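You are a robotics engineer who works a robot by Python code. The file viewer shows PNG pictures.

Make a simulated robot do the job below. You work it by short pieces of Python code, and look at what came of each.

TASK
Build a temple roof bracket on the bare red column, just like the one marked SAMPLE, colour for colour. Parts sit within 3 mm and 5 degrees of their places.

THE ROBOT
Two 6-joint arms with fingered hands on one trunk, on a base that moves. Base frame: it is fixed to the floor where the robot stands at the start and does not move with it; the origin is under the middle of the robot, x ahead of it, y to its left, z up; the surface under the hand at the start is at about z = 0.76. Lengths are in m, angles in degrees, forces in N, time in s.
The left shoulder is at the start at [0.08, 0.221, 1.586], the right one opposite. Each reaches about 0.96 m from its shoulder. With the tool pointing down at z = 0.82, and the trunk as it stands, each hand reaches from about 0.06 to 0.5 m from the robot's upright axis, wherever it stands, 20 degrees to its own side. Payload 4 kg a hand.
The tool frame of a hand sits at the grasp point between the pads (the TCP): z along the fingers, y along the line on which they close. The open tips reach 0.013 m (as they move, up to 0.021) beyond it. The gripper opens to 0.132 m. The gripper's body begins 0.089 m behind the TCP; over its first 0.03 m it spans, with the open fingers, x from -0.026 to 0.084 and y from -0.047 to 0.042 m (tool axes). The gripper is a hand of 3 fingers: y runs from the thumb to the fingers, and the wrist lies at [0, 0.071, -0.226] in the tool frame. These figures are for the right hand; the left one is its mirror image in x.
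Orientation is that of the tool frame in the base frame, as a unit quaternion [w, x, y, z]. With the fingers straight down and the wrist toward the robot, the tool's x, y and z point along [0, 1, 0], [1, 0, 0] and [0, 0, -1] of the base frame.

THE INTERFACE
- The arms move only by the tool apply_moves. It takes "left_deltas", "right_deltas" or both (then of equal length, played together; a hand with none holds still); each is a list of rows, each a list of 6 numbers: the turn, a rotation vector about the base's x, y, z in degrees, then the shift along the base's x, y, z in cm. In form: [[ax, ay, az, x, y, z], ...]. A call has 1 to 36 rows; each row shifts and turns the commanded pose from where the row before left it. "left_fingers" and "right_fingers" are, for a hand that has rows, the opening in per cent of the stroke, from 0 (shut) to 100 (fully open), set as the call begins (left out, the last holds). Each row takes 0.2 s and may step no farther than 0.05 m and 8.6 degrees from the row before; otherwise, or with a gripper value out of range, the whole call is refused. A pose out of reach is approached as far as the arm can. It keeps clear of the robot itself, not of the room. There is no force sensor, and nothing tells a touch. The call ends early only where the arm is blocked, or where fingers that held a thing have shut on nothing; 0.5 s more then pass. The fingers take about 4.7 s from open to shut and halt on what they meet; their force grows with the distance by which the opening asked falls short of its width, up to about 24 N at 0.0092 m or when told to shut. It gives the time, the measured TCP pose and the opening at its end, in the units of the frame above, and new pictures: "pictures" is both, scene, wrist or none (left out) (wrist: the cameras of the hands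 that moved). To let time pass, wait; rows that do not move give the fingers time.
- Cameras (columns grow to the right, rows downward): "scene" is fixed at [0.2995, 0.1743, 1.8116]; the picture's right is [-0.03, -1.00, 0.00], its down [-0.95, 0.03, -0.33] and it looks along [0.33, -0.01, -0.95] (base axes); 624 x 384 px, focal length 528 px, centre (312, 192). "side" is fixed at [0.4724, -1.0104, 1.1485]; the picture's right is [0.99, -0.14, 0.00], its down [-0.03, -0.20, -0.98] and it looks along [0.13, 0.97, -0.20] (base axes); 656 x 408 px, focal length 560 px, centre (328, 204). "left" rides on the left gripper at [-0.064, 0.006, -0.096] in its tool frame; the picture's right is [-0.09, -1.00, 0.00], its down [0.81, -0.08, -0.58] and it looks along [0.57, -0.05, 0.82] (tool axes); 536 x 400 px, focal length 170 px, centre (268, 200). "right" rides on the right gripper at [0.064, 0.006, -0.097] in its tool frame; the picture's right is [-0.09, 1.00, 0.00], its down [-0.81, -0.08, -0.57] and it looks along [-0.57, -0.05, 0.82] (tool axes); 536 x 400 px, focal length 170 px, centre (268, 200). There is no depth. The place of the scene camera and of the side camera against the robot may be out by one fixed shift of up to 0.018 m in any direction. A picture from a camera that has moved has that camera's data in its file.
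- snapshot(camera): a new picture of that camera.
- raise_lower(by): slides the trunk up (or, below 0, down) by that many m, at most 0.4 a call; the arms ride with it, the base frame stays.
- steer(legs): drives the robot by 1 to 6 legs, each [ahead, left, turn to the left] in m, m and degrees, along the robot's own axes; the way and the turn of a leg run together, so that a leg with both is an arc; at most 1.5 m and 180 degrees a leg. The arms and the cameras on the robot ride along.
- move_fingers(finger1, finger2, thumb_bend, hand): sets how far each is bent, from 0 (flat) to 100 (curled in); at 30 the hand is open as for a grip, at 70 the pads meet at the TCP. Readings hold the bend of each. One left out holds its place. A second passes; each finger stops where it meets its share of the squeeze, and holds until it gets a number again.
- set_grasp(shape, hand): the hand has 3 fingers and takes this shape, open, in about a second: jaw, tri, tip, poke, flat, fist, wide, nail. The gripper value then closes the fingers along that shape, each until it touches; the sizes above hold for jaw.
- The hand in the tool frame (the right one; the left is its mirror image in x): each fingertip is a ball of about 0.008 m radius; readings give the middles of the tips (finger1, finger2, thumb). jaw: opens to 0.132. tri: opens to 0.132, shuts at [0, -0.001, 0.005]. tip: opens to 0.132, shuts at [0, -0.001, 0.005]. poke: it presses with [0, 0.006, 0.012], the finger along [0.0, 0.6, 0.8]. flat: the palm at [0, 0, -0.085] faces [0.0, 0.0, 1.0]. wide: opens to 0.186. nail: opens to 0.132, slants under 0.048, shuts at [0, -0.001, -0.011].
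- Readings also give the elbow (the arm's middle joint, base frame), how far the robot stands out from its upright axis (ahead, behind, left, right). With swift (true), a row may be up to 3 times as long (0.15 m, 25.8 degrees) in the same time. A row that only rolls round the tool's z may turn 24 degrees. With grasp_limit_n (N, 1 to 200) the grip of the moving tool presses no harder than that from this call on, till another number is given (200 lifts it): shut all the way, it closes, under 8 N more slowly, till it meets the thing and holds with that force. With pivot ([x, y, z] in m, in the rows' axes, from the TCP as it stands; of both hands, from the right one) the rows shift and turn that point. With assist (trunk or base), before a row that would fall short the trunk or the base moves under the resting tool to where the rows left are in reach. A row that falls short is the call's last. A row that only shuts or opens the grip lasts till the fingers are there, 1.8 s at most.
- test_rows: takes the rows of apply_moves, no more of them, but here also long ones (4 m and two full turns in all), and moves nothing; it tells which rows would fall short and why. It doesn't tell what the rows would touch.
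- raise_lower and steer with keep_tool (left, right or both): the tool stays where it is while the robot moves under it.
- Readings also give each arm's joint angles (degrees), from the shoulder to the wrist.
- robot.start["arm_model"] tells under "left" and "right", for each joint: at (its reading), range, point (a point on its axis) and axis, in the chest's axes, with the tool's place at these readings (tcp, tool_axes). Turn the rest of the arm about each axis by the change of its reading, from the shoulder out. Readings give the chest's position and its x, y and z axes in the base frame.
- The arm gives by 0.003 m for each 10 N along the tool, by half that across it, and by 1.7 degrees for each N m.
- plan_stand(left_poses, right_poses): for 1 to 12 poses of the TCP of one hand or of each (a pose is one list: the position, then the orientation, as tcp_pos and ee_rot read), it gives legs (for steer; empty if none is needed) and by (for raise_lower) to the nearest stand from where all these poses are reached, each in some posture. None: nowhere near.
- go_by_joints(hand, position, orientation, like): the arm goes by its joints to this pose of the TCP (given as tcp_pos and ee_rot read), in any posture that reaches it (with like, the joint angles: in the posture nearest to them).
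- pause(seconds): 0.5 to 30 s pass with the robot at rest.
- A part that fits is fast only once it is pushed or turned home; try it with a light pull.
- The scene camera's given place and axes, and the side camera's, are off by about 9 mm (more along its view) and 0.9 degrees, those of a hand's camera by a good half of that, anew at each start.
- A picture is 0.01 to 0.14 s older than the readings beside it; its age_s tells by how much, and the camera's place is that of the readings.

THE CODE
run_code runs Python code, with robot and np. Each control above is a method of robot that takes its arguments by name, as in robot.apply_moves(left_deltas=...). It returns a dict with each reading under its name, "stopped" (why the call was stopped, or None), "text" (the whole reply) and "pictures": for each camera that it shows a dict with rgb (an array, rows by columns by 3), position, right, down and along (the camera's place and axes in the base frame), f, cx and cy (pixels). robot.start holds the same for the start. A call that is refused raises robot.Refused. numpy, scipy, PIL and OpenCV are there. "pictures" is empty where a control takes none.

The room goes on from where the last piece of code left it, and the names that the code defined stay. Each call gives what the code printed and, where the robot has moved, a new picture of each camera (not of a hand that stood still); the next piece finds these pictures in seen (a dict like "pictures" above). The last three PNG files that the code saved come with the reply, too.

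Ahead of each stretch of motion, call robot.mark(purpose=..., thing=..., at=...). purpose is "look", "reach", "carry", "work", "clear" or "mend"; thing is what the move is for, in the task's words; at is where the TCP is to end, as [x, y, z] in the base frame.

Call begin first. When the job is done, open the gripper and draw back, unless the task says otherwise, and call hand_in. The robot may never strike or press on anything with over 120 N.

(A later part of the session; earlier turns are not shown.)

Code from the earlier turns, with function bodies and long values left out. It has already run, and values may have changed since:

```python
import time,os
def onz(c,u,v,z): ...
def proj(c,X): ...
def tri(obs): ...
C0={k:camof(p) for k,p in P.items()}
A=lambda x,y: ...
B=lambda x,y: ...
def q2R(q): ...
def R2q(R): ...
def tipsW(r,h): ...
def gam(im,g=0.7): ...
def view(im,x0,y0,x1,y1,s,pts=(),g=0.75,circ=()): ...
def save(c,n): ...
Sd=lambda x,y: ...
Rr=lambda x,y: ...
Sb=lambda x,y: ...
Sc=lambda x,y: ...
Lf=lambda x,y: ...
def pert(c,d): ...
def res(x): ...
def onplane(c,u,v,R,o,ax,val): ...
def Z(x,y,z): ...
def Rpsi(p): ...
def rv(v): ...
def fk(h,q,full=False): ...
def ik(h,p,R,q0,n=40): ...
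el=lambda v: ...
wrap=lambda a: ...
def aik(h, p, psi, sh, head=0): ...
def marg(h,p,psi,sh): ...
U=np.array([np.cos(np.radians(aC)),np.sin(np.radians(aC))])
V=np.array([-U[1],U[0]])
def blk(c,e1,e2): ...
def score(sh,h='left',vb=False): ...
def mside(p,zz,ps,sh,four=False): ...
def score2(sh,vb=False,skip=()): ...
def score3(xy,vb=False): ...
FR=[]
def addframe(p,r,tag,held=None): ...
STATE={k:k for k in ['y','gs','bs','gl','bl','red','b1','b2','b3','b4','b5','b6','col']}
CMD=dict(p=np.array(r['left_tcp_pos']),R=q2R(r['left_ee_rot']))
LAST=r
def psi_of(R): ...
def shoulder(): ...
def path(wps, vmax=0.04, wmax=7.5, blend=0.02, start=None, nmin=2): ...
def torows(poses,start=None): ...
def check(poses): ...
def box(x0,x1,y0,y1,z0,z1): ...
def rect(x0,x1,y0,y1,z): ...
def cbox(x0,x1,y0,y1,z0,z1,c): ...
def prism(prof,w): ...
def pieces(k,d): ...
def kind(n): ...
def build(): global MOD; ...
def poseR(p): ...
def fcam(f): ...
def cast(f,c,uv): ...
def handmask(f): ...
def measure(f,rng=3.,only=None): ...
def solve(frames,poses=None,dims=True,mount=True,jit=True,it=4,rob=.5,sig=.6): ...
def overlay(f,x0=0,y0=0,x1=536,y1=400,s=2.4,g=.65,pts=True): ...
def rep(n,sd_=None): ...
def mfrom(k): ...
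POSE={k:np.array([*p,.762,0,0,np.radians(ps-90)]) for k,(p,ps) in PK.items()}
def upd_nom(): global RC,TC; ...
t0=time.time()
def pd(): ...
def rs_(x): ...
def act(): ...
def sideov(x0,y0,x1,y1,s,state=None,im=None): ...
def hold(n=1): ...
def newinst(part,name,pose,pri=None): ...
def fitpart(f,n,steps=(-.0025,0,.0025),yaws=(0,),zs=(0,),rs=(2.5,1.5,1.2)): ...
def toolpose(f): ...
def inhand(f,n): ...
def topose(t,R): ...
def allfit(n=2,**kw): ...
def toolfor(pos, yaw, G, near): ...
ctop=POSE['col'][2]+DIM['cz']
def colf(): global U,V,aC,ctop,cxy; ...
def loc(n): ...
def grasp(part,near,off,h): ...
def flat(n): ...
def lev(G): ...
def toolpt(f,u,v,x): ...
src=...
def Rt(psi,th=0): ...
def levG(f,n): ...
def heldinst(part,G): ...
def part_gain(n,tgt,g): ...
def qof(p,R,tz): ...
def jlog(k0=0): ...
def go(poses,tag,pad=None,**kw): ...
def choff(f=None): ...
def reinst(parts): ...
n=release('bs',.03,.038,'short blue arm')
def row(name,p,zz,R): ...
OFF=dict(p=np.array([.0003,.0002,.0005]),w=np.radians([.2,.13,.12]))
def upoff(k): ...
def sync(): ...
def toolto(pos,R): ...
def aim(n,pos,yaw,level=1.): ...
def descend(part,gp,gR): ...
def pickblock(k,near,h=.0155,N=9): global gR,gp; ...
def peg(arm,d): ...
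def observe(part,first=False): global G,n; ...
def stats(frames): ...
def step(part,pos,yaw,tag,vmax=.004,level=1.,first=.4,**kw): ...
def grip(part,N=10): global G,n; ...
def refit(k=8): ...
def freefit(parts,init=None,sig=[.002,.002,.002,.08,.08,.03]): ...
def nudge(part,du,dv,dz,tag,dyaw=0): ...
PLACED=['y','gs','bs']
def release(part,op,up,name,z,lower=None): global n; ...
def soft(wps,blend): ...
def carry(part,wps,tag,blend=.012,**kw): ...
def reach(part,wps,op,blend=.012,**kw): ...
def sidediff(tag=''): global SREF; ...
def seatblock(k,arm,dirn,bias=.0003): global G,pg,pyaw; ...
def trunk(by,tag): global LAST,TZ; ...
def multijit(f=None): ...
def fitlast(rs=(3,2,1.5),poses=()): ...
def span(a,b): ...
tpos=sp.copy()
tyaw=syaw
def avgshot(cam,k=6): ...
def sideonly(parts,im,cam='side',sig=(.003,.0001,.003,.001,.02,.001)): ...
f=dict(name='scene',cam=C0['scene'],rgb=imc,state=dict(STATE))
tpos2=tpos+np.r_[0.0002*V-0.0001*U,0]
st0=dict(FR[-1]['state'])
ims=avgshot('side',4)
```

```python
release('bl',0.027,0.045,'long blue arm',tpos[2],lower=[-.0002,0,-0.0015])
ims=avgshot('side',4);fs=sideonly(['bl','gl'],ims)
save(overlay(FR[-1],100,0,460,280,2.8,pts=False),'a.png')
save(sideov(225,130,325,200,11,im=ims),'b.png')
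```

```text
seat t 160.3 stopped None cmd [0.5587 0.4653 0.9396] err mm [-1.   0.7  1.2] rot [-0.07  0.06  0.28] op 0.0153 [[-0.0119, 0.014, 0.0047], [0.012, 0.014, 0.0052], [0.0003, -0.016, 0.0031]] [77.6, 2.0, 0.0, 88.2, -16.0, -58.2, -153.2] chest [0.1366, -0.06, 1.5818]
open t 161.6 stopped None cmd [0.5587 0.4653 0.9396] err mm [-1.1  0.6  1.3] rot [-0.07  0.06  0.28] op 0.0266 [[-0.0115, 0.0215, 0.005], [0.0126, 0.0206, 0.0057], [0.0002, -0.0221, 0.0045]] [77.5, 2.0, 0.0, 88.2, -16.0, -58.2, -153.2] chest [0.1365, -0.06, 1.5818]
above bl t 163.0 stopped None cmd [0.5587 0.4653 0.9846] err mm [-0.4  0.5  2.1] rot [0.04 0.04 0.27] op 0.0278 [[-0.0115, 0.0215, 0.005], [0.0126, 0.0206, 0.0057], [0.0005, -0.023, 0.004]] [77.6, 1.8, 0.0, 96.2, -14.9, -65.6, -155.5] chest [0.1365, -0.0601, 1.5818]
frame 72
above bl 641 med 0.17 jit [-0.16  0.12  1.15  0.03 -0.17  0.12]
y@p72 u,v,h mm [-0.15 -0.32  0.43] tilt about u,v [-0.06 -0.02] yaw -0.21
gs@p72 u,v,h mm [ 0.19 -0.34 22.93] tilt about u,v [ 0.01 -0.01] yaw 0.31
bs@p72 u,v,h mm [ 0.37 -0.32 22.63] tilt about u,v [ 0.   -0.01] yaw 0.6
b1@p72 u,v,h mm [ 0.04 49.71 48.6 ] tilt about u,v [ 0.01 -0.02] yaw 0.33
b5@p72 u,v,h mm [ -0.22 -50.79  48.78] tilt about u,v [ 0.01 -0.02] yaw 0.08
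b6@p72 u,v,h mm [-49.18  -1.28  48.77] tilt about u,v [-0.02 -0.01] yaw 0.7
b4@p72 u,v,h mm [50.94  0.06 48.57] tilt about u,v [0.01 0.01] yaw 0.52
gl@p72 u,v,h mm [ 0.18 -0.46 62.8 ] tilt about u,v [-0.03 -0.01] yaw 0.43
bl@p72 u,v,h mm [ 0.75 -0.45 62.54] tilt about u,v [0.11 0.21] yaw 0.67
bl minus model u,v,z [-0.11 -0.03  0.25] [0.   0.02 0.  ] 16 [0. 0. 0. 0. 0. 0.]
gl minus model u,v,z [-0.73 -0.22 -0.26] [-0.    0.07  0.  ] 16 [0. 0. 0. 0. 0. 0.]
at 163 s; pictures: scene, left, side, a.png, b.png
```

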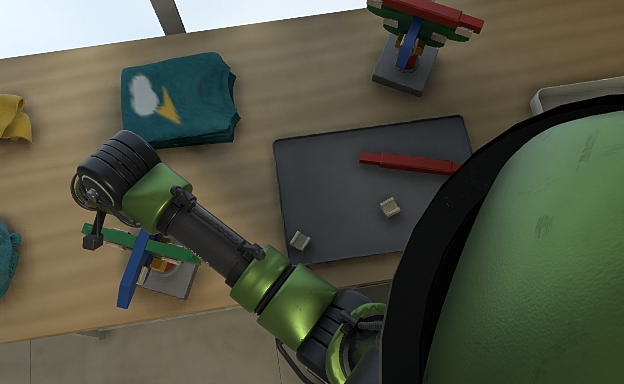

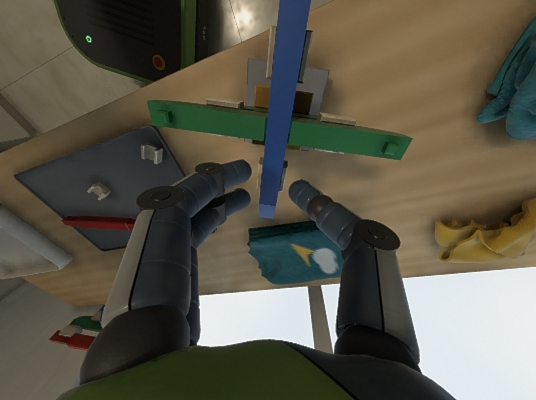

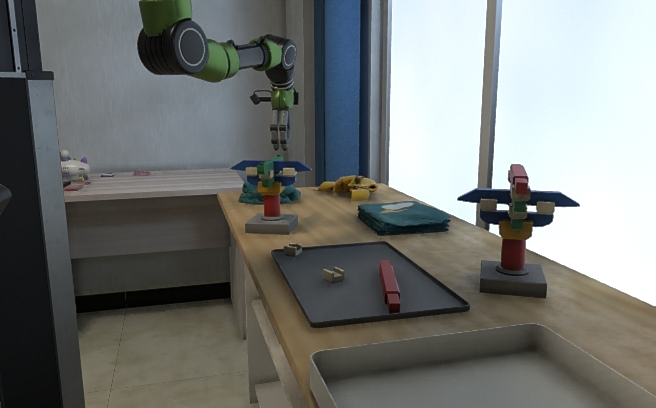

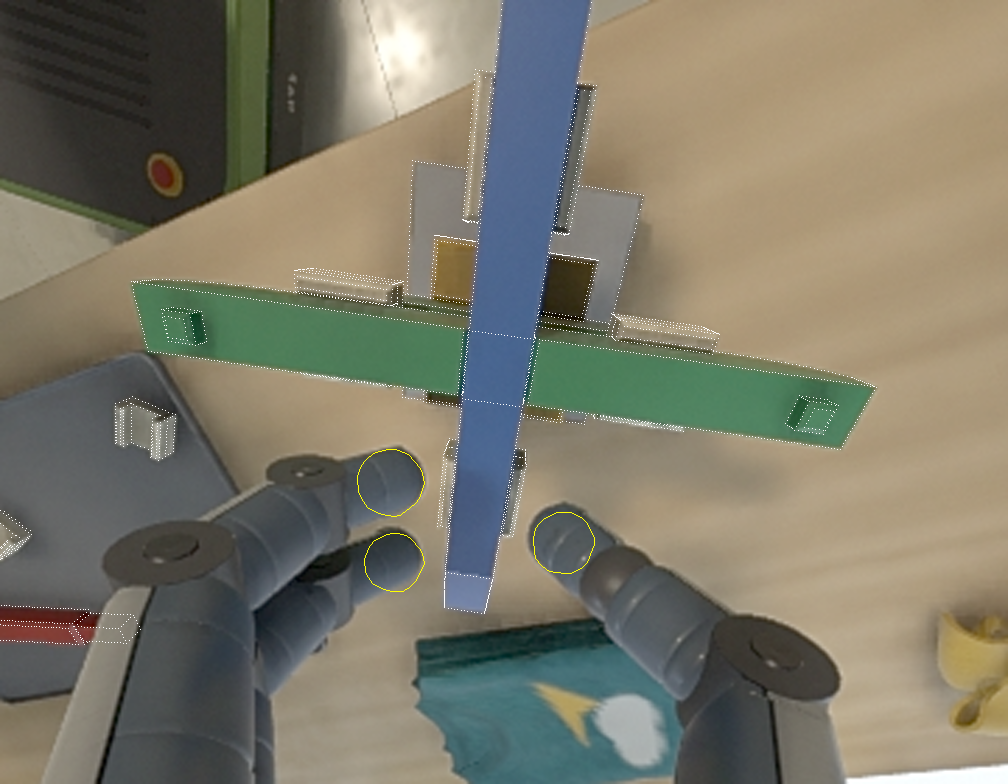

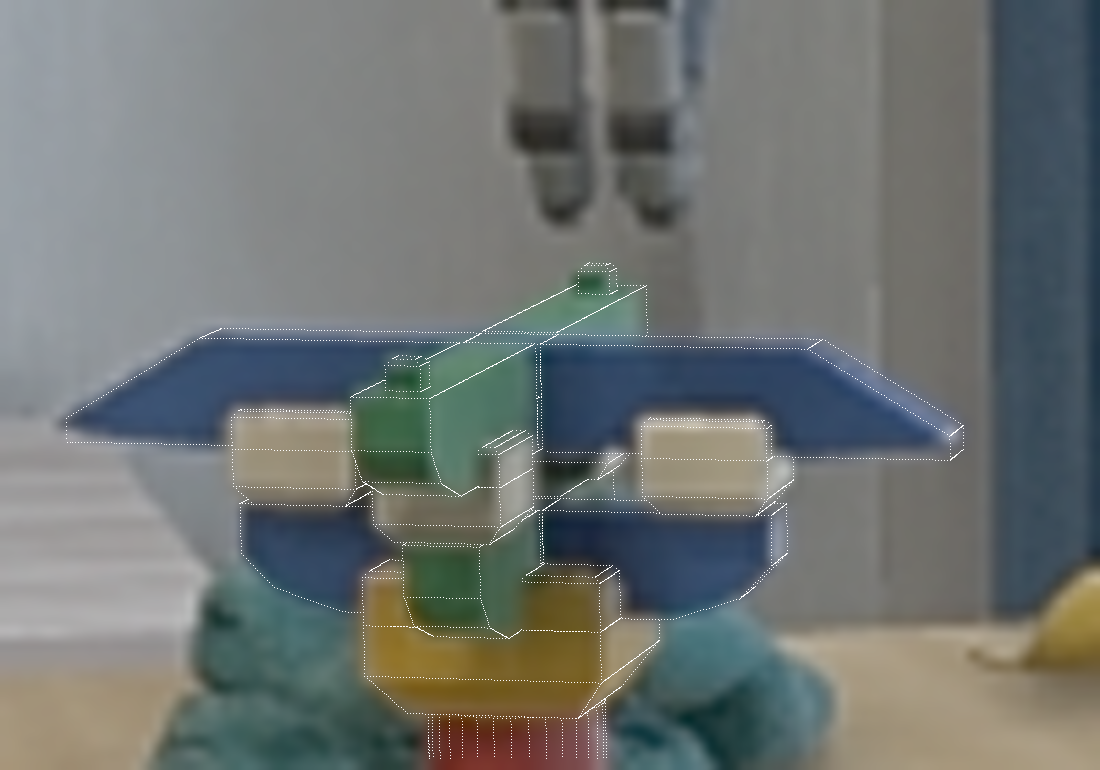

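```python
print([j['range'] for j in robot.start['arm_model']['left']['joints']] if 'joints' in robot.start['arm_model']['left'] else robot.start['arm_model']['left'])
sh=shoulder();hd=LAST['robot x, y, heading'][2]
def q(p,R,dz=0):
    s=aik('left',np.array(p),R,sh+[0,0,dz],hd);return None if s is None else (round(s['D'],3),np.round(s['q']))
for k,near in (('b2',-123),('b3',-154)):
    gp,ps=grasp(k,near,.0004,.0155);print(k,gp,ps,q(gp,Rt(ps,2.5)),q(gp,Rt(ps,4)))
for s in (1,-1):
    pg,py=peg('gl',s*V)
    for th in (0,2.5,4,6):
        print(s,th,pg,[q(pg+[0,0,.02+dz],Rt(-17,th)) for dz in (0,.012,.025)])
    print('flip',[q(pg+[0,0,.02+dz],Rt(163,2.5)) for dz in (0,.012,.025)])
    print('cross',[q(pg+[0,0,.02+dz],Rt(-107,2.5)) for dz in (0,.012,.025)])
print(LAST['trunk travel left (down, up)'])
```

```text
{'at': [40.84, 32.51, 0.0, 50.15, -27.0, -112.52, -44.57], 'range': [[-107.0, 107.0], [-66.0, 124.0], [0.0, 0.0], [2.0, 147.0], [-164.0, 164.0], [-115.0, 115.0], [-172.0, 172.0]], 'point': [[0.0749, 0.2182, 0.1043], [0.0752, 0.2183, 0.0007], [0.1213, 0.258, -0.094], [0.2528, 0.3715, -0.2943], [0.3314, 0.4394, -0.3456], [0.506, 0.5903, -0.3745], [0.4613, 0.5904, -0.4284]], 'axis': [[-0.003, -0.0016, 1.0], [0.6539, -0.7566, 0.0008], [0.0, 0.0, 0.0], [0.6539, -0.7566, 0.0008], [-0.7508, -0.6488, 0.1244], [0.5402, -0.7113, -0.4497], [0.6388, -0.0014, 0.7694]], 'slides': [False, False, False, False, False, False, False], 'tcp': [0.4365, 0.5907, -0.6005], 'tool_axes': [[-0.0003, 1.0, 0.0021], [1.0, 0.0003, 0.0052], [0.0052, 0.0021, -1.0]]}
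b2 [0.5612 0.2115 0.7826] -123.05988506482976 (np.float64(0.618), array([  40.,  -13.,    0.,   74.,  -41.,  -40., -110.])) (np.float64(0.618), array([  41.,  -13.,    0.,   74.,  -38.,  -40., -113.]))
b3 [0.6257 0.0274 0.7826] -154.2880615351374 (np.float64(0.641), array([   5.,   -5.,    0.,   67.,  -41.,  -42., -107.])) (np.float64(0.642), array([   6.,   -4.,    0.,   66.,  -39.,  -42., -110.]))
1 0 [0.5532 0.5608 0.9419] [(np.float64(0.671), array([ 80.,  27.,   0.,  55., -38., -97., -70.])), (np.float64(0.664), array([ 80.,  27.,   0.,  58., -38., -99., -72.])), (np.float64(0.656), array([  80.,   26.,    0.,   61.,  -38., -101.,  -73.]))]
1 2.5 [0.5532 0.5608 0.9419] [(np.float64(0.666), array([ 81.,  27.,   0.,  57., -36., -96., -72.])), (np.float64(0.659), array([ 81.,  26.,   0.,  60., -36., -98., -73.])), (np.float64(0.652), array([  81.,   26.,    0.,   63.,  -36., -100.,  -74.]))]
1 4 [0.5532 0.5608 0.9419] [(np.float64(0.664), array([ 81.,  26.,   0.,  58., -34., -96., -72.])), (np.float64(0.657), array([ 81.,  26.,   0.,  61., -34., -98., -74.])), (np.float64(0.65), array([  81.,   25.,    0.,   64.,  -35., -100.,  -75.]))]
1 6 [0.5532 0.5608 0.9419] [(np.float64(0.661), array([ 82.,  26.,   0.,  59., -32., -95., -73.])), (np.float64(0.654), array([ 82.,  25.,   0.,  62., -33., -97., -74.])), (np.float64(0.647), array([ 82.,  25.,   0.,  65., -33., -99., -76.]))]
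flip [(np.float64(0.646), array([ 94.,  22.,   0.,  65.,  38., -84.,  92.])), (np.float64(0.639), array([ 94.,  21.,   0.,  67.,  37., -86.,  94.])), (np.float64(0.631), array([ 94.,  21.,   0.,  70.,  37., -88.,  95.]))]
cross [(np.float64(0.607), array([  85.,   13.,    0.,   77.,  -10.,  -54., -163.])), (np.float64(0.6), array([  85.,   13.,    0.,   80.,  -10.,  -56., -164.])), (np.float64(0.591), array([  85.,   13.,    0.,   82.,  -10.,  -58., -164.]))]
-1 0 [0.5015 0.3883 0.942 ] [(np.float64(0.546), array([  70.,   -1.,    0.,   94.,  -37., -110.,  -69.])), (np.float64(0.538), array([  70.,   -1.,    0.,   96.,  -37., -112.,  -71.])), (np.float64(0.529), array([  70.,   -1.,    0.,   98.,  -38., -114.,  -72.]))]
-1 2.5 [0.5015 0.3883 0.942 ] [(np.float64(0.541), array([  72.,   -2.,    0.,   95.,  -35., -109.,  -70.])), (np.float64(0.532), array([  72.,   -2.,    0.,   97.,  -35., -111.,  -71.])), (np.float64(0.523), array([  72.,   -2.,    0.,   99.,  -36., -113.,  -72.]))]
-1 4 [0.5015 0.3883 0.942 ] [(np.float64(0.538), array([  73.,   -2.,    0.,   96.,  -34., -108.,  -70.])), (np.float64(0.529), array([  73.,   -2.,    0.,   98.,  -34., -110.,  -71.])), (np.float64(0.52), array([  73.,   -2.,    0.,  100.,  -35., -112.,  -73.]))]
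-1 6 [0.5015 0.3883 0.942 ] [(np.float64(0.534), array([  74.,   -3.,    0.,   97.,  -32., -107.,  -71.])), (np.float64(0.526), array([  74.,   -3.,    0.,   99.,  -32., -109.,  -72.])), (np.float64(0.516), array([  74.,   -3.,    0.,  101.,  -33., -111.,  -73.]))]
flip [(np.float64(0.516), array([ 90.,  -7.,   0., 101.,  37., -88.,  99.])), (np.float64(0.507), array([ 90.,  -7.,   0., 103.,  37., -89., 100.])), (np.float64(0.497), array([ 90.,  -7.,   0., 105.,  37., -91., 102.]))]
cross [(np.float64(0.489), array([  77.,  -14.,    0.,  107.,  -16.,  -59., -154.])), (np.float64(0.479), array([  77.,  -14.,    0.,  109.,  -15.,  -61., -154.])), (np.float64(0.469), array([  77.,  -14.,    0.,  111.,  -15.,  -63., -155.]))]
[-0.834, 0.006]
at 163 s; pictures: none, as the robot has not moved
```

```python
k='b2';gp,gpsi=grasp(k,-123,.0004,.0155);gR=Rt(gpsi,2.5)
OFF['p']=np.array([-0.0003,0.002,0.0]);OFF['w']=np.radians([.1,.0,0.])
robot.mark(purpose="reach",thing="cream block",at=[float(v) for v in gp])
reach(k,[((0.575,0.33,0.965),Rt(-114,3)),(gp+[0.002,0.015,.085],gR),(gp+[0,0,.026],gR)],0.04,blend=.025)
print(POSE['b2'],OFF)
save(overlay(FR[-1],170,80,370,260,5,pts=False),'a.png')
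```

```text
hover b2 t 165.8 stopped None cmd [0.5612 0.2115 0.8086] err mm [-0.1 -0.7  0.6] rot [ 0.35 -0.    0.17] op 0.0399 [[-0.013, 0.0289, 0.0046], [0.0121, 0.0276, 0.0046], [0.0013, -0.0295, 0.0039]] [39.7, -15.8, 0.0, 82.1, -37.6, -43.4, -114.3] chest [0.1365, -0.0617, 1.5811]
frame 73
hover b2 130 med 0.14 jit [-0.38 -0.28 -0.12  0.05 -0.05  0.06]
hover b2 129 med 0.14 jit [-0.43 -0.2  -0.03  0.05 -0.05  0.05]
b2       [560.92 211.59 762.58] [  0.    -0.   -32.89] ('sd', array([0.51, 0.5 , 0.01, 0.01, 0.01, 0.67]))
chain offset [-0.3  2.6  0.3] [0.35 0.02 0.07]
[ 0.5609  0.2116  0.7626  0.     -0.     -0.5741] {'p': array([-0.0003,  0.0023,  0.0002]), 'w': array([0.0039, 0.0002, 0.0006])}
at 166 s; pictures: scene, left, side, a.png
```

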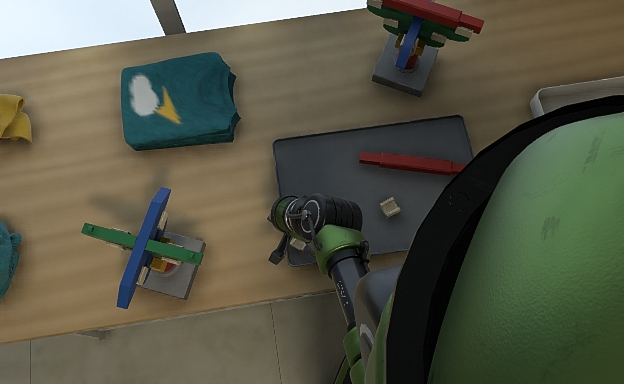

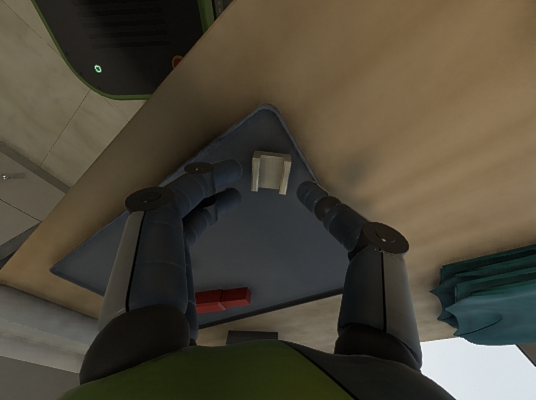

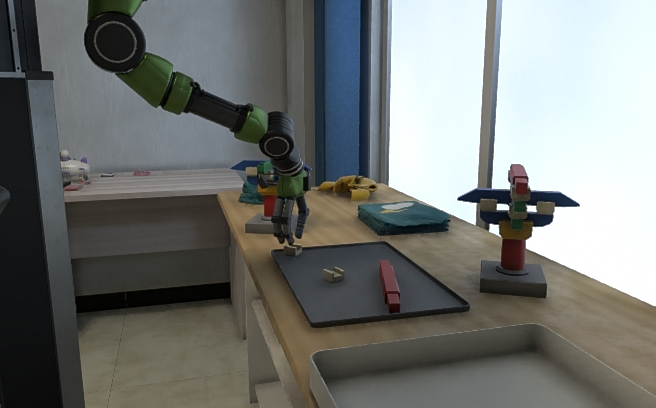

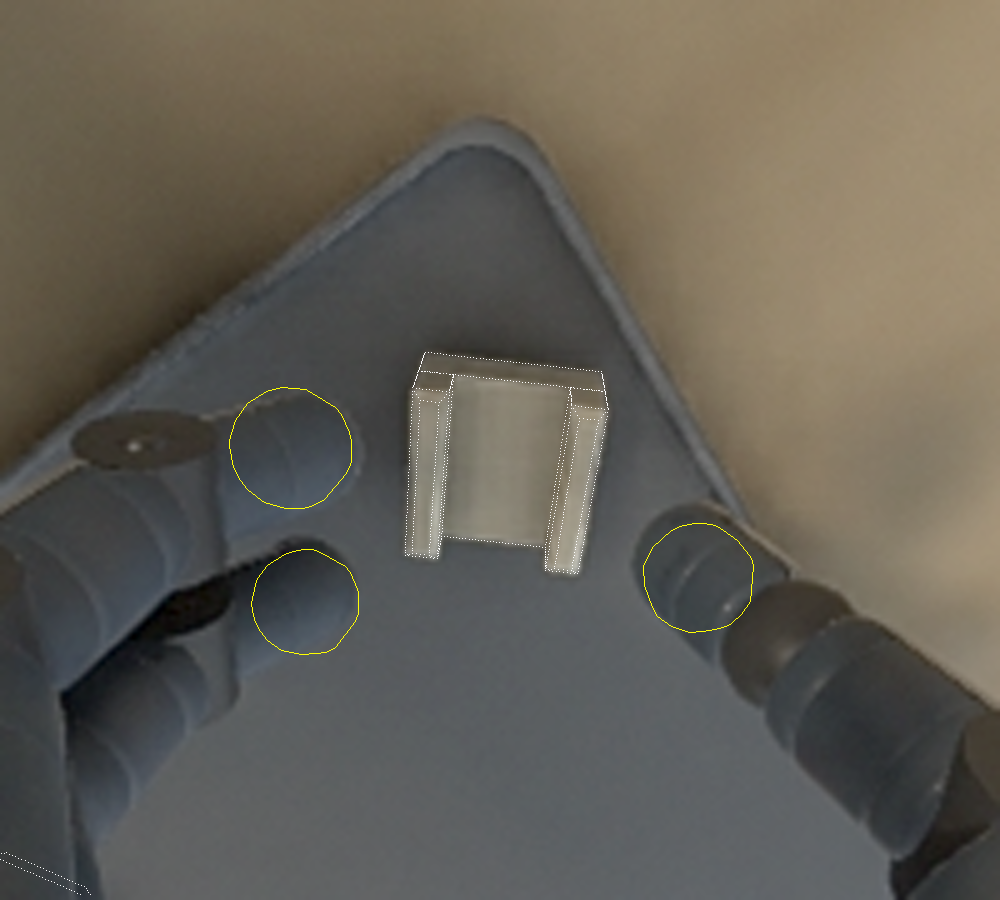

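```python
c=fcam(FR[-1]);print({k:v for k,v in c.items() if k!='rgb'})
def bp(c,u,v,z):
    d=c['R']@np.array([(u-c['cx'])/c['f'],(v-c['cy'])/c['f'],1]);return c['t']+d*(z-c['t'][2])/d[2]
for z in (0.7626,0.772):
    A=[bp(c,170+x/5,80+y/5,z) for x,y in ((575,240),(720,490))];B=[bp(c,170+x/5,80+y/5,z) for x,y in ((400,190),(130,395))]
    for nm,tip in (('f1',[-.013,.0289,.0046]),('f2',[.012,.0276,.0046]),('th',[0,-.0295,.004])):
        P=gp+gR@np.array(tip)
        dd=[]
        for L in (A,B):
            e=(L[1]-L[0])[:2];e/=np.linalg.norm(e);w=(P-L[0])[:2];dd.append(round(abs(e[0]*w[1]-e[1]*w[0])*1e3,1))
        print(z,nm,P,dd)
    print(A,B)
```

```text
{'R': array([[ 0.4594,  0.7447,  0.4842],
       [ 0.8869, -0.3544, -0.2963],
       [-0.049 ,  0.5656, -0.8233]]), 't': array([0.5066, 0.2447, 0.909 ]), 'f': 170.0, 'cx': 268.0, 'cy': 200.0}
0.7626 f1 [0.5344 0.1942 0.7792] [np.float64(42.1), np.float64(15.1)]
0.7626 f2 [0.5561 0.1816 0.7792] [np.float64(57.1), np.float64(35.2)]
0.7626 th [0.5772 0.236  0.7773] [np.float64(5.5), np.float64(62.2)]
[array([0.5361, 0.2368, 0.7626]), array([0.5891, 0.243 , 0.7626])] [array([0.5169, 0.2152, 0.7626]), array([0.5238, 0.1532, 0.7626])]
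0.772 f1 [0.5344 0.1942 0.7792] [np.float64(42.8), np.float64(15.5)]
0.772 f2 [0.5561 0.1816 0.7792] [np.float64(57.8), np.float64(35.7)]
0.772 th [0.5772 0.236  0.7773] [np.float64(6.3), np.float64(62.7)]
[array([0.5342, 0.2373, 0.772 ]), array([0.5838, 0.2431, 0.772 ])] [array([0.5162, 0.2171, 0.772 ]), array([0.5227, 0.1591, 0.772 ])]
at 166 s; pictures: none, as the robot has not moved
```

```python
imc=avgshot('scene',4);ims=avgshot('side',4)
cs=fcam(dict(name='scene',cam=C0['scene']));cd=fcam(dict(name='side',cam=C0['side']))
from PIL import Image,ImageDraw
def pj(c,P):
    x=c['R'].T@(np.array(P)-c['t']);return np.array([c['cx']+c['f']*x[0]/x[2],c['cy']+c['f']*x[1]/x[2]])
def crop(im,x0,y0,x1,y1,s): return Image.fromarray((255*(im[y0:y1,x0:x1]/255.)**.65).astype(np.uint8)).resize(((x1-x0)*s,(y1-y0)*s),Image.BICUBIC)
c72=fcam(FR[72])
outs=[]
for im,cc,box,s in ((FR[72]['rgb'],c72,(100,110,200,180),10),(ims,cd,(260,230,340,275),12)):
    I=crop(im,*box,s);D=ImageDraw.Draw(I)
    for z,col in ((0.766,'red'),(0.770,'yellow'),(0.774,'cyan')):
        P=[bp(c,170+x/5-.4,80+y/5-.4,z) for x,y in ((110,392),(400,172),(455,132),(490,128),(520,145),(582,235),(730,487))]
        for a,b in zip(P,P[1:]):
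            for t in np.linspace(0,1,12):
                u=(pj(cc,a+(b-a)*t)-box[:2]+.5)*s;D.ellipse([u[0]-1,u[1]-1,u[0]+1,u[1]+1],fill=col)
    outs.append(I)
outs[0].save('a.png');outs[1].save('b.png')
```

```text
at 166 s; pictures: a.png, b.png
```

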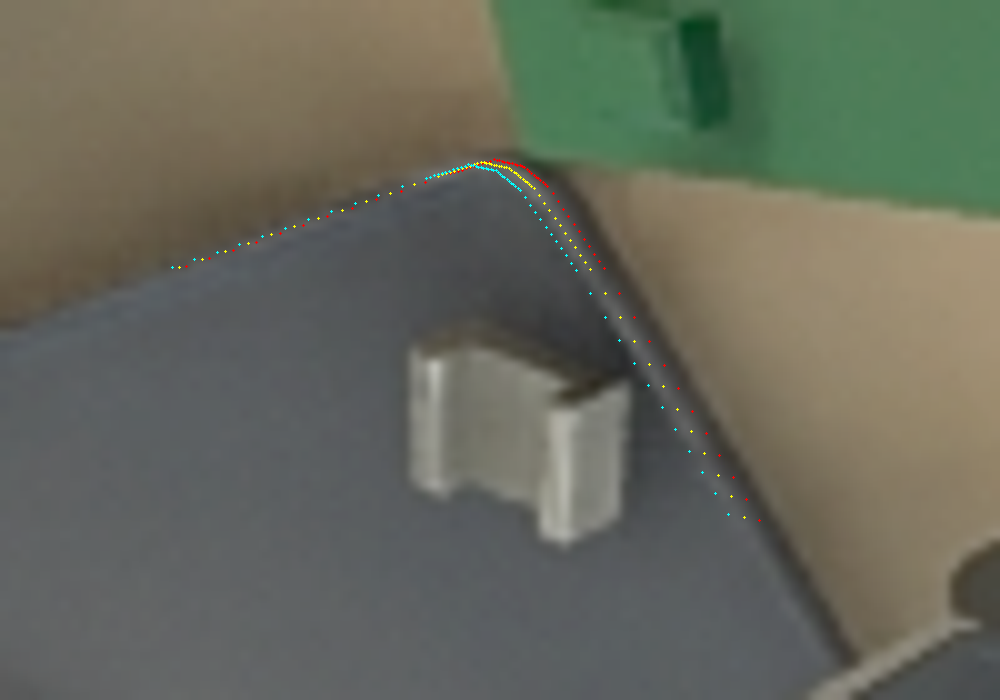

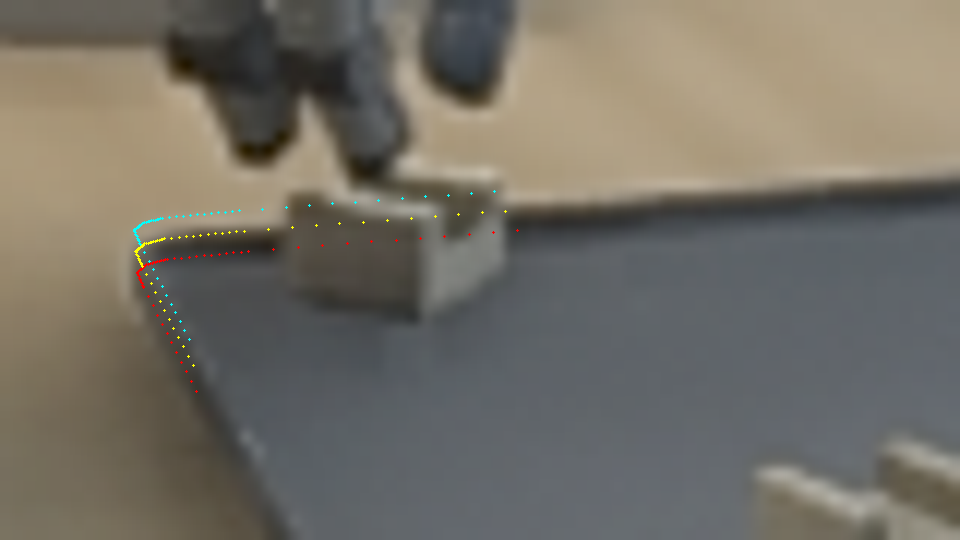

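```python
pickblock('b2',-123,h=.0165,N=9)
print(LAST['left_opening'])
save(overlay(FR[-1],170,80,370,260,5,pts=False),'a.png')
```

```text
at b2 t 167.4 stopped None cmd [0.5613 0.2114 0.7836] err mm [ 1.6 -2.2  0.6] rot [-0.2   0.16 -0.1 ] op 0.0386 [[-0.013, 0.0289, 0.0046], [0.0121, 0.0276, 0.0046], [0.0, -0.0284, 0.004]] [39.5, -13.6, 0.0, 75.4, -40.2, -40.0, -110.3] chest [0.1363, -0.062, 1.5811]
frame 74
at b2 141 med 0.14 jit [-0.03 -0.2   0.3   0.08 -0.02  0.09]
in hand [-1.32 -2.19 21.15] z axis [0.   2.63] yaw -0.14
off [ 0.107  -1.5201  0.2267]
chain offset [-0.2  0.8  0.4] [ 0.11  0.08 -0.1 ]
grip b2 t 168.8 stopped None cmd [0.5613 0.2105 0.7837] err mm [ 1.1 -0.6 -0.6] rot [-0.06 -0.03 -0.01] op 0.0259 [[-0.0128, 0.022, 0.0057], [0.0114, 0.0216, 0.0053], [0.0005, -0.0193, 0.0044]] [39.6, -13.5, 0.0, 75.3, -40.1, -39.9, -110.3] chest [0.1365, -0.0616, 1.5811]
frame 75
grip b2 59 med 0.17 jit [ 0.15 -0.5   0.4   0.1   0.03  0.01]
b2@g75   [560.06 209.2  762.64] [ -0.01  -0.14 -33.79] 
in hand [-0.64  0.3  20.61] z axis [-0.14  2.73] yaw 0.81
0.0259
at 169 s; pictures: scene, left, side, a.png
```

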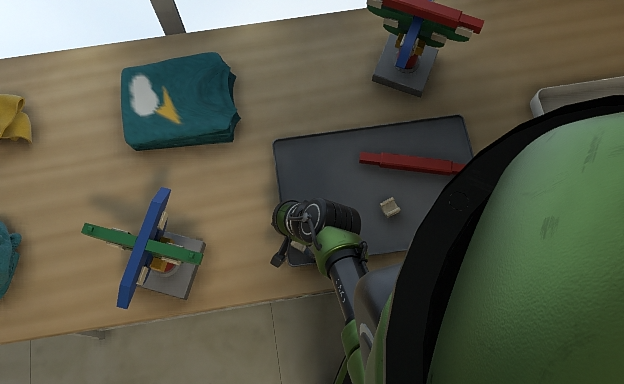

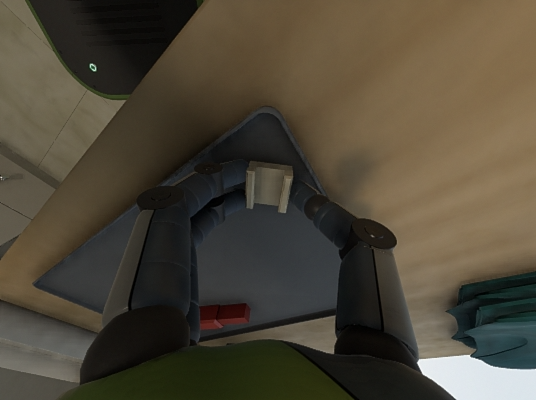

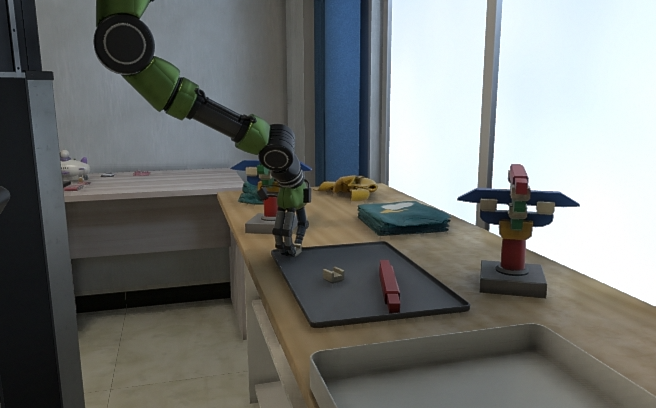

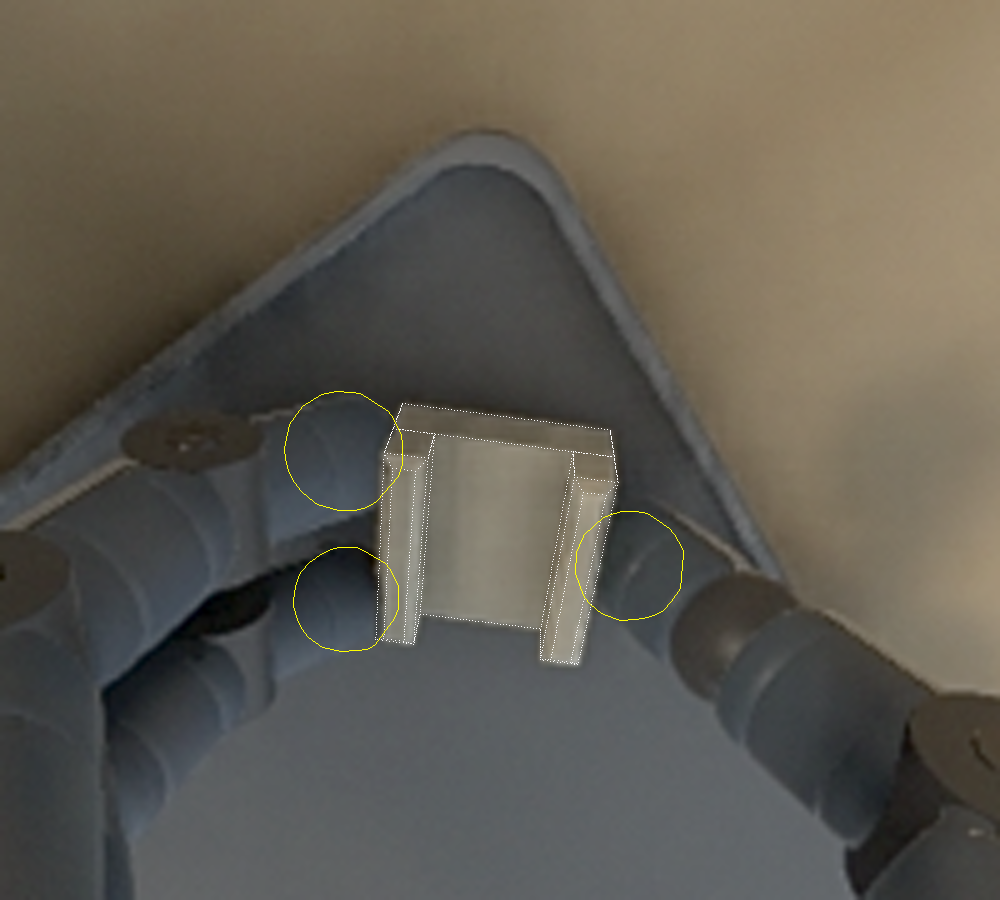

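```python
OFF['p']=np.array([0.0005,0.002,0.0]);OFF['w']=np.radians([.2,.2,.1]);sync();p0,R0=CMD['p'].copy(),CMD['R'].copy()
pg,pyaw=peg('gl',V)
tp,tR=toolfor(pg+np.r_[.0003*V,.0125],pyaw,levG(FR[-1],n),-17)
print(tp,psi_of(tR))
wps=[(p0+[0,0,.035],R0),((0.59,0.32,0.98),Rt(-80,2.5)),((0.572,0.50,0.987),Rt(-28,2.5)),(tp,tR)]
robot.mark(purpose="carry",thing="cream block",at=[float(v) for v in tp-[0,0,.0125]])
carry('b2',wps,'hover b2 on gl',blend=.018)
print(LAST['left_opening'],(pg[:2]-cxy)@U*1e3,(pg[:2]-cxy)@V*1e3,(pg[2]-ctop)*1e3)
save(overlay(FR[-1],170,80,370,300,4.5,pts=False),'a.png')
save(sideov(235,130,325,200,11),'b.png')
```

```text
[0.5522 0.5621 0.975 ] -15.858675767761918
hover b2 on gl t 173.1 stopped None cmd [0.5522 0.5621 0.975 ] err mm [0.2 0.2 0.4] rot [ 0.34  0.24 -0.07] op 0.0264 [[-0.0128, 0.022, 0.0057], [0.0114, 0.0216, 0.0053], [0.0001, -0.0213, 0.004]] [80.9, 25.5, 0.0, 61.7, -35.7, -98.9, -73.0] chest [0.1376, -0.0588, 1.5813]
frame 76
hover b2 on gl 576 med 0.24 jit [-0.87 -1.61  0.43  0.14 -0.04  0.01]
{'y@p72': (36, 0.59), 'bs@p72': (24, 0.18), 'gl@p72': (85, 0.25), 'bl@p72': (255, 0.2), 'b1@p72': (29, 0.23), 'b4@p72': (52, 0.1), 'b6@p72': (51, 0.66), 'col': (43, 0.26)}
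in hand [-0.59  0.25 20.52] z axis [-0.14  2.76] yaw 0.67
b2@h76 u,v,h mm [  0.13  90.94 100.73] tilt about u,v [0.31 0.31] yaw 0.41
chain offset [ 1.5  2.7 -0.3] [-0.01  0.28 -0.06]
0.0264 -0.49305255554228555 89.56328790385356 88.50556660975795
at 173 s; pictures: scene, left, side, a.png, b.png
```

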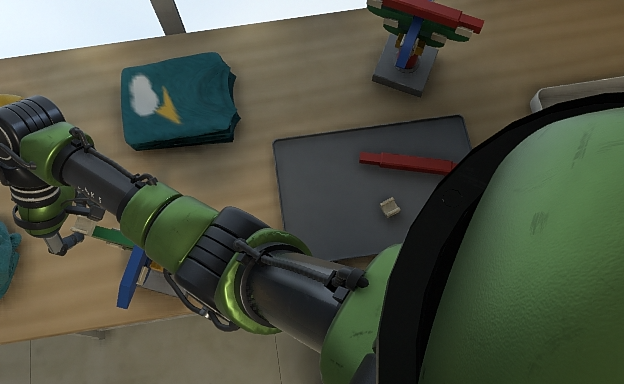

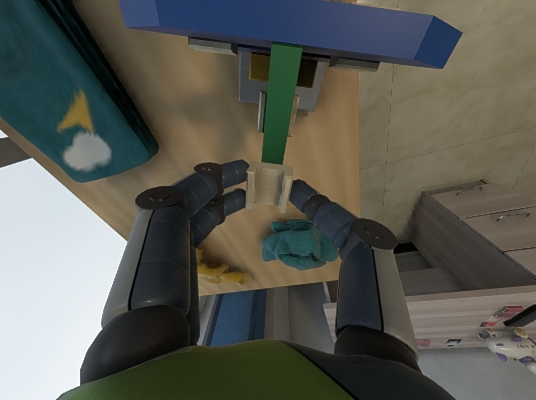

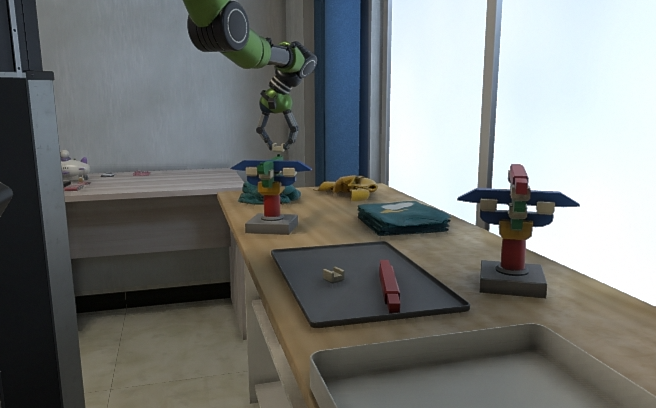

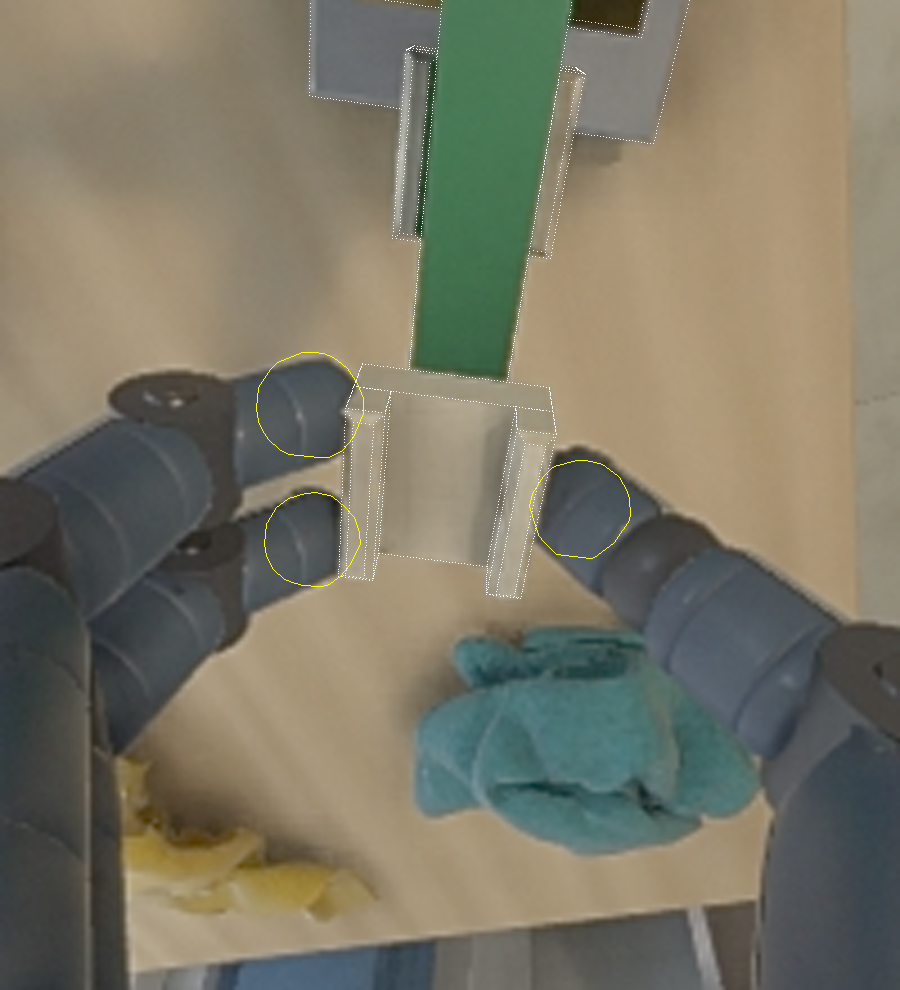

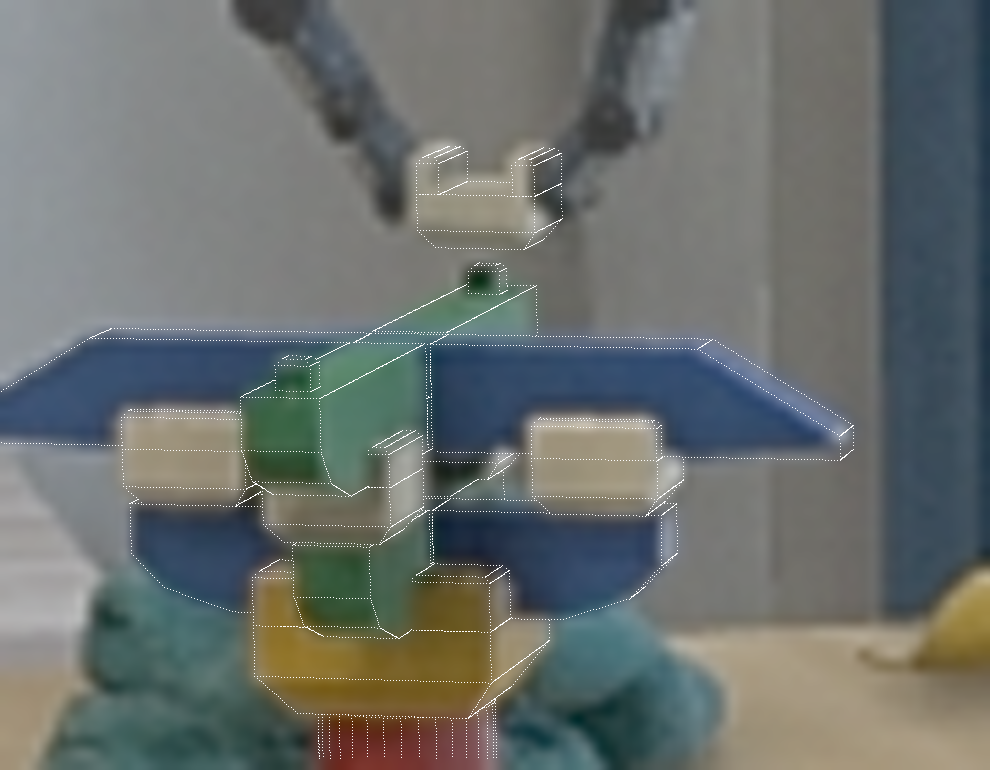

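```python
t0=time.time();s=allfit(1);print(time.time()-t0)
for k in PLACED: loc(STATE[k])
observe('b2');pg,pyaw=peg('gl',V)
print((pg[:2]-cxy)@U*1e3,(pg[:2]-cxy)@V*1e3,(pg[2]-ctop)*1e3)
save(overlay(FR[-1],110,0,470,180,3.2,pts=False),'a.png')
imc=avgshot('scene',5);f=dict(name='scene',cam=C0['scene'],rgb=imc,state=dict(STATE));save(overlay(f,55,200,145,270,11,pts=False),'b.png')
```

```text
Traceback (most recent call last):
  File "code99", line 1, in <module>
    t0=time.time();s=allfit(1);print(time.time()-t0)
                     ~~~~~~^^^
  File "code23", line 27, in allfit
    s=solve(FR+FX,**kw)
TypeError: 'tuple' object is not callable
at 173 s; pictures: none, as the robot has not moved
```

```python
import linecache,ast
defs={}
for i in range(0,110):
    L_=linecache.getlines('code%d'%i)
    if not L_: continue
    try: T_=ast.parse(''.join(L_))
    except Exception as e_: continue
    for nd in T_.body:
        if isinstance(nd,ast.FunctionDef): defs.setdefault(nd.name,[]).append((i,''.join(L_[nd.lineno-1:nd.end_lineno])))
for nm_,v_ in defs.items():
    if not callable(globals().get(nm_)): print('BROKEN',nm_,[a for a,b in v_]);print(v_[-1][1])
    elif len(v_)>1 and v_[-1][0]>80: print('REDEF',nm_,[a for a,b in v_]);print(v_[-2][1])
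```

```text
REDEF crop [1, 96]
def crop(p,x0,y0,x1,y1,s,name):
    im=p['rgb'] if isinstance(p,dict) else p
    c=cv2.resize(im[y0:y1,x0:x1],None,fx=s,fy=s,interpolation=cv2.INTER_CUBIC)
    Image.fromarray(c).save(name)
at 173 s; pictures: none, as the robot has not moved
```

```python
import traceback
print(sorted(defs))
for nm_ in ('solve','measure','allfit'):
    print(type(globals()[nm_]),[a for a,b in defs[nm_]])
print(defs['solve'][-1][1])
try: s=allfit(1)
except Exception: print(traceback.format_exc())
```

```text
['R2q', 'Rpsi', 'Rt', 'Z', 'act', 'addframe', 'aik', 'aim', 'allfit', 'avgshot', 'blk', 'bp', 'camof', 'carry', 'check', 'choff', 'colf', 'crop', 'descend', 'fitlast', 'fitpart', 'fk', 'flat', 'freefit', 'gam', 'go', 'grasp', 'grip', 'heldinst', 'hold', 'ik', 'inhand', 'jlog', 'lev', 'levG', 'loc', 'marg', 'mfrom', 'mside', 'multijit', 'newinst', 'nudge', 'observe', 'onplane', 'onz', 'part_gain', 'path', 'pd', 'peg', 'pert', 'pickblock', 'pj', 'proj', 'psi_of', 'q', 'q2R', 'qof', 'ray', 'reach', 'refit', 'reinst', 'release', 'res', 'row', 'rs_', 'rv', 'save', 'score', 'score2', 'score3', 'seatblock', 'shoulder', 'sidediff', 'sideonly', 'sideov', 'soft', 'span', 'stats', 'step', 'sync', 'tipsW', 'toolfor', 'toolpose', 'toolpt', 'toolto', 'topose', 'torows', 'tri', 'trunk', 'upd_nom', 'upoff', 'view']
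Traceback (most recent call last):
  File "code101", line 4, in <module>
    print(type(globals()[nm_]),[a for a,b in defs[nm_]])
                                             ~~~~^^^^^
KeyError: 'solve'
at 173 s; pictures: none, as the robot has not moved
```

```python
import types
print(solve,getattr(solve,'__code__',None))
def allnames(co):
    s_=set(co.co_names)
    for c_ in co.co_consts:
        if isinstance(c_,types.CodeType): s_|=allnames(c_)
    return s_
for nm_,f_ in list(globals().items()):
    if isinstance(f_,types.FunctionType) and f_.__globals__ is globals():
        bad=[x for x in allnames(f_.__code__) if x in ('box','q','bp','pj','crop','col','tip','cs','cd','ax','sp','sh','hd','out','outs','A','B','D','I','L','P','c','e','w','s','z','u','t','a','b','d','k','f','ps','py','th','near','names','im','cc')]
        if bad: print(nm_,f_.__code__.co_filename,bad)
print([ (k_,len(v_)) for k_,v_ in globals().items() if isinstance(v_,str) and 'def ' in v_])
try: s=allfit(1)
except Exception: print(traceback.format_exc())
```

```text
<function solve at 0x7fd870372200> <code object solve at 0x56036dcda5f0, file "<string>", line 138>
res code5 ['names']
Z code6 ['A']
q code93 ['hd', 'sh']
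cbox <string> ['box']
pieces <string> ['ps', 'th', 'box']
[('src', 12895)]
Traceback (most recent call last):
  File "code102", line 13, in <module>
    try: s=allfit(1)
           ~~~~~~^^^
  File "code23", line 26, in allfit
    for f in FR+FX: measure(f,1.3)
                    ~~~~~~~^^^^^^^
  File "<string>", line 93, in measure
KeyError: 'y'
at 173 s; pictures: none, as the robot has not moved
```

```python
T_=ast.parse(src);L_=src.splitlines(True)
for nd in T_.body:
    if isinstance(nd,ast.FunctionDef):
        if not isinstance(globals().get(nd.name),types.FunctionType): print('restore',nd.name);exec(''.join(L_[nd.lineno-1:nd.end_lineno]),globals())
        if nd.name in('pieces','box','cbox','build'): print(''.join(L_[nd.lineno-1:nd.end_lineno]))
build();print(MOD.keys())
s=allfit(1)
for k in PLACED: loc(STATE[k])
observe('b2');pg,pyaw=peg('gl',V)
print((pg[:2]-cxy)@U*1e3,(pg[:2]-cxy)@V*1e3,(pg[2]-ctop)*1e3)
save(overlay(FR[-1],110,0,470,180,3.2,pts=False),'a.png')
imc=avgshot('scene',5);f=dict(name='scene',cam=C0['scene'],rgb=imc,state=dict(STATE));save(overlay(f,55,200,145,270,11,pts=False),'b.png')
```

```text
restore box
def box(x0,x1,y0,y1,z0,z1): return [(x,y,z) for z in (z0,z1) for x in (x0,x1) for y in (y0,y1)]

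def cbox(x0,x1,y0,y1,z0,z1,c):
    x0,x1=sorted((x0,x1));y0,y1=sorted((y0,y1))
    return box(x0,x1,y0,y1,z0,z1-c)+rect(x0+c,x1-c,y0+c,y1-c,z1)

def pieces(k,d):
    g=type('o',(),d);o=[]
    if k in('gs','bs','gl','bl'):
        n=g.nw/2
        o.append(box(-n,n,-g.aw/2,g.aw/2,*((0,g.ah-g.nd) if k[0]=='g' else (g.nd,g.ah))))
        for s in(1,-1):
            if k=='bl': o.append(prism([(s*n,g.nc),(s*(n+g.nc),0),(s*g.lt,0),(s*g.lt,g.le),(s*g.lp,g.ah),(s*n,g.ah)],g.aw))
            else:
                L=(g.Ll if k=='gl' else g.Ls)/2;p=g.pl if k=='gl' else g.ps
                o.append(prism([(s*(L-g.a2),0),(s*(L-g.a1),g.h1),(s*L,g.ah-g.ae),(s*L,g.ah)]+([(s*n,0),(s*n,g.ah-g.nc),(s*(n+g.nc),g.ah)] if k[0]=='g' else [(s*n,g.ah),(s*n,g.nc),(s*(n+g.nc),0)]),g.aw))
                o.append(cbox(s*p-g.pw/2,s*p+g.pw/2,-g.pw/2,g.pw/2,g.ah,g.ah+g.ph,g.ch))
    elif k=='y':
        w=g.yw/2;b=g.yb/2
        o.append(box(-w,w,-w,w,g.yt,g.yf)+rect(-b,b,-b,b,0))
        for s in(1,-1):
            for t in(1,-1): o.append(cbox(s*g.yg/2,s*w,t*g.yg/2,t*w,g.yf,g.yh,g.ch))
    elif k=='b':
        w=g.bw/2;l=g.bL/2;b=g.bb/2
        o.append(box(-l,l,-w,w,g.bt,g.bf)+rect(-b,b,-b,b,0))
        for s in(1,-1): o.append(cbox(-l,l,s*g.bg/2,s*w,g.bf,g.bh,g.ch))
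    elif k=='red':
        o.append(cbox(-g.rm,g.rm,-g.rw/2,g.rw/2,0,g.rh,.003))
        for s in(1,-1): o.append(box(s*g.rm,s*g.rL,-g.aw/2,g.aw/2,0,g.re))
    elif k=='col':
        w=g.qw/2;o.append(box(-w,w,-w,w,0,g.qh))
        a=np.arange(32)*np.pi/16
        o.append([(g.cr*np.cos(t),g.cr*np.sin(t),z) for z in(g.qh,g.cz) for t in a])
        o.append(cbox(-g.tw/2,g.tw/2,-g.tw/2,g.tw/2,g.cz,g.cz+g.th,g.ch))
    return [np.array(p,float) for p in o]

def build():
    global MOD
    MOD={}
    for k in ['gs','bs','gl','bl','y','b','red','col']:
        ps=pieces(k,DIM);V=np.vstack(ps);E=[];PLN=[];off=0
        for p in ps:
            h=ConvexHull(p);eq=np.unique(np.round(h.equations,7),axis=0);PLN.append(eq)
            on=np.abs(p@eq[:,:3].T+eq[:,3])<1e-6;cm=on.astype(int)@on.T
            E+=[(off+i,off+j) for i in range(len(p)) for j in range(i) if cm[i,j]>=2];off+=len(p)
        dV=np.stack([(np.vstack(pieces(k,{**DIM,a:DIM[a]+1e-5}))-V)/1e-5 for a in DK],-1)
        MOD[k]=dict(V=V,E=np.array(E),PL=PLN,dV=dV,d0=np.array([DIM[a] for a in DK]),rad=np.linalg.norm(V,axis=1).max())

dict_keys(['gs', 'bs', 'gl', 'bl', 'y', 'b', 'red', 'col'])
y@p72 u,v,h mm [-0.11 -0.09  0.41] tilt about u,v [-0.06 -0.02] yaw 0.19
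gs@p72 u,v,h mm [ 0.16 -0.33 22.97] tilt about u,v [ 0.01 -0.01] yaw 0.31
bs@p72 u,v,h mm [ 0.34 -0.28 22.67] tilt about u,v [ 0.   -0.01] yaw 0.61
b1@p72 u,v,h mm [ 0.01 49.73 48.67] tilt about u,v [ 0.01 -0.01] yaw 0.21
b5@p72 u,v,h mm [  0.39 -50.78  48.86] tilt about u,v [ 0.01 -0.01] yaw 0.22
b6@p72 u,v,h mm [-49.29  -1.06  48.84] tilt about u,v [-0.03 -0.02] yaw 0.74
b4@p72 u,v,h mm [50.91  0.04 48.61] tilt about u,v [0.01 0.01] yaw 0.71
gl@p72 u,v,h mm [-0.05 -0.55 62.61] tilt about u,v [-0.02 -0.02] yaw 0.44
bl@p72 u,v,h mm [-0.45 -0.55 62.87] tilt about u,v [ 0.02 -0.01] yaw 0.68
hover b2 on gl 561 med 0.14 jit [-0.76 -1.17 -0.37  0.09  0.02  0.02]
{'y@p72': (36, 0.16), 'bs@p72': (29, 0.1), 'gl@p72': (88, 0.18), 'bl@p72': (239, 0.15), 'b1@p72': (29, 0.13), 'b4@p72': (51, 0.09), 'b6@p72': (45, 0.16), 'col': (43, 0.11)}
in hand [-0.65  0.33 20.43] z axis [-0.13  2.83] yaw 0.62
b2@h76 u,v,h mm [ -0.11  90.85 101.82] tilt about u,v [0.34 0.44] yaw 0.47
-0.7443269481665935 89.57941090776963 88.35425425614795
at 173 s; pictures: a.png, b.png
```

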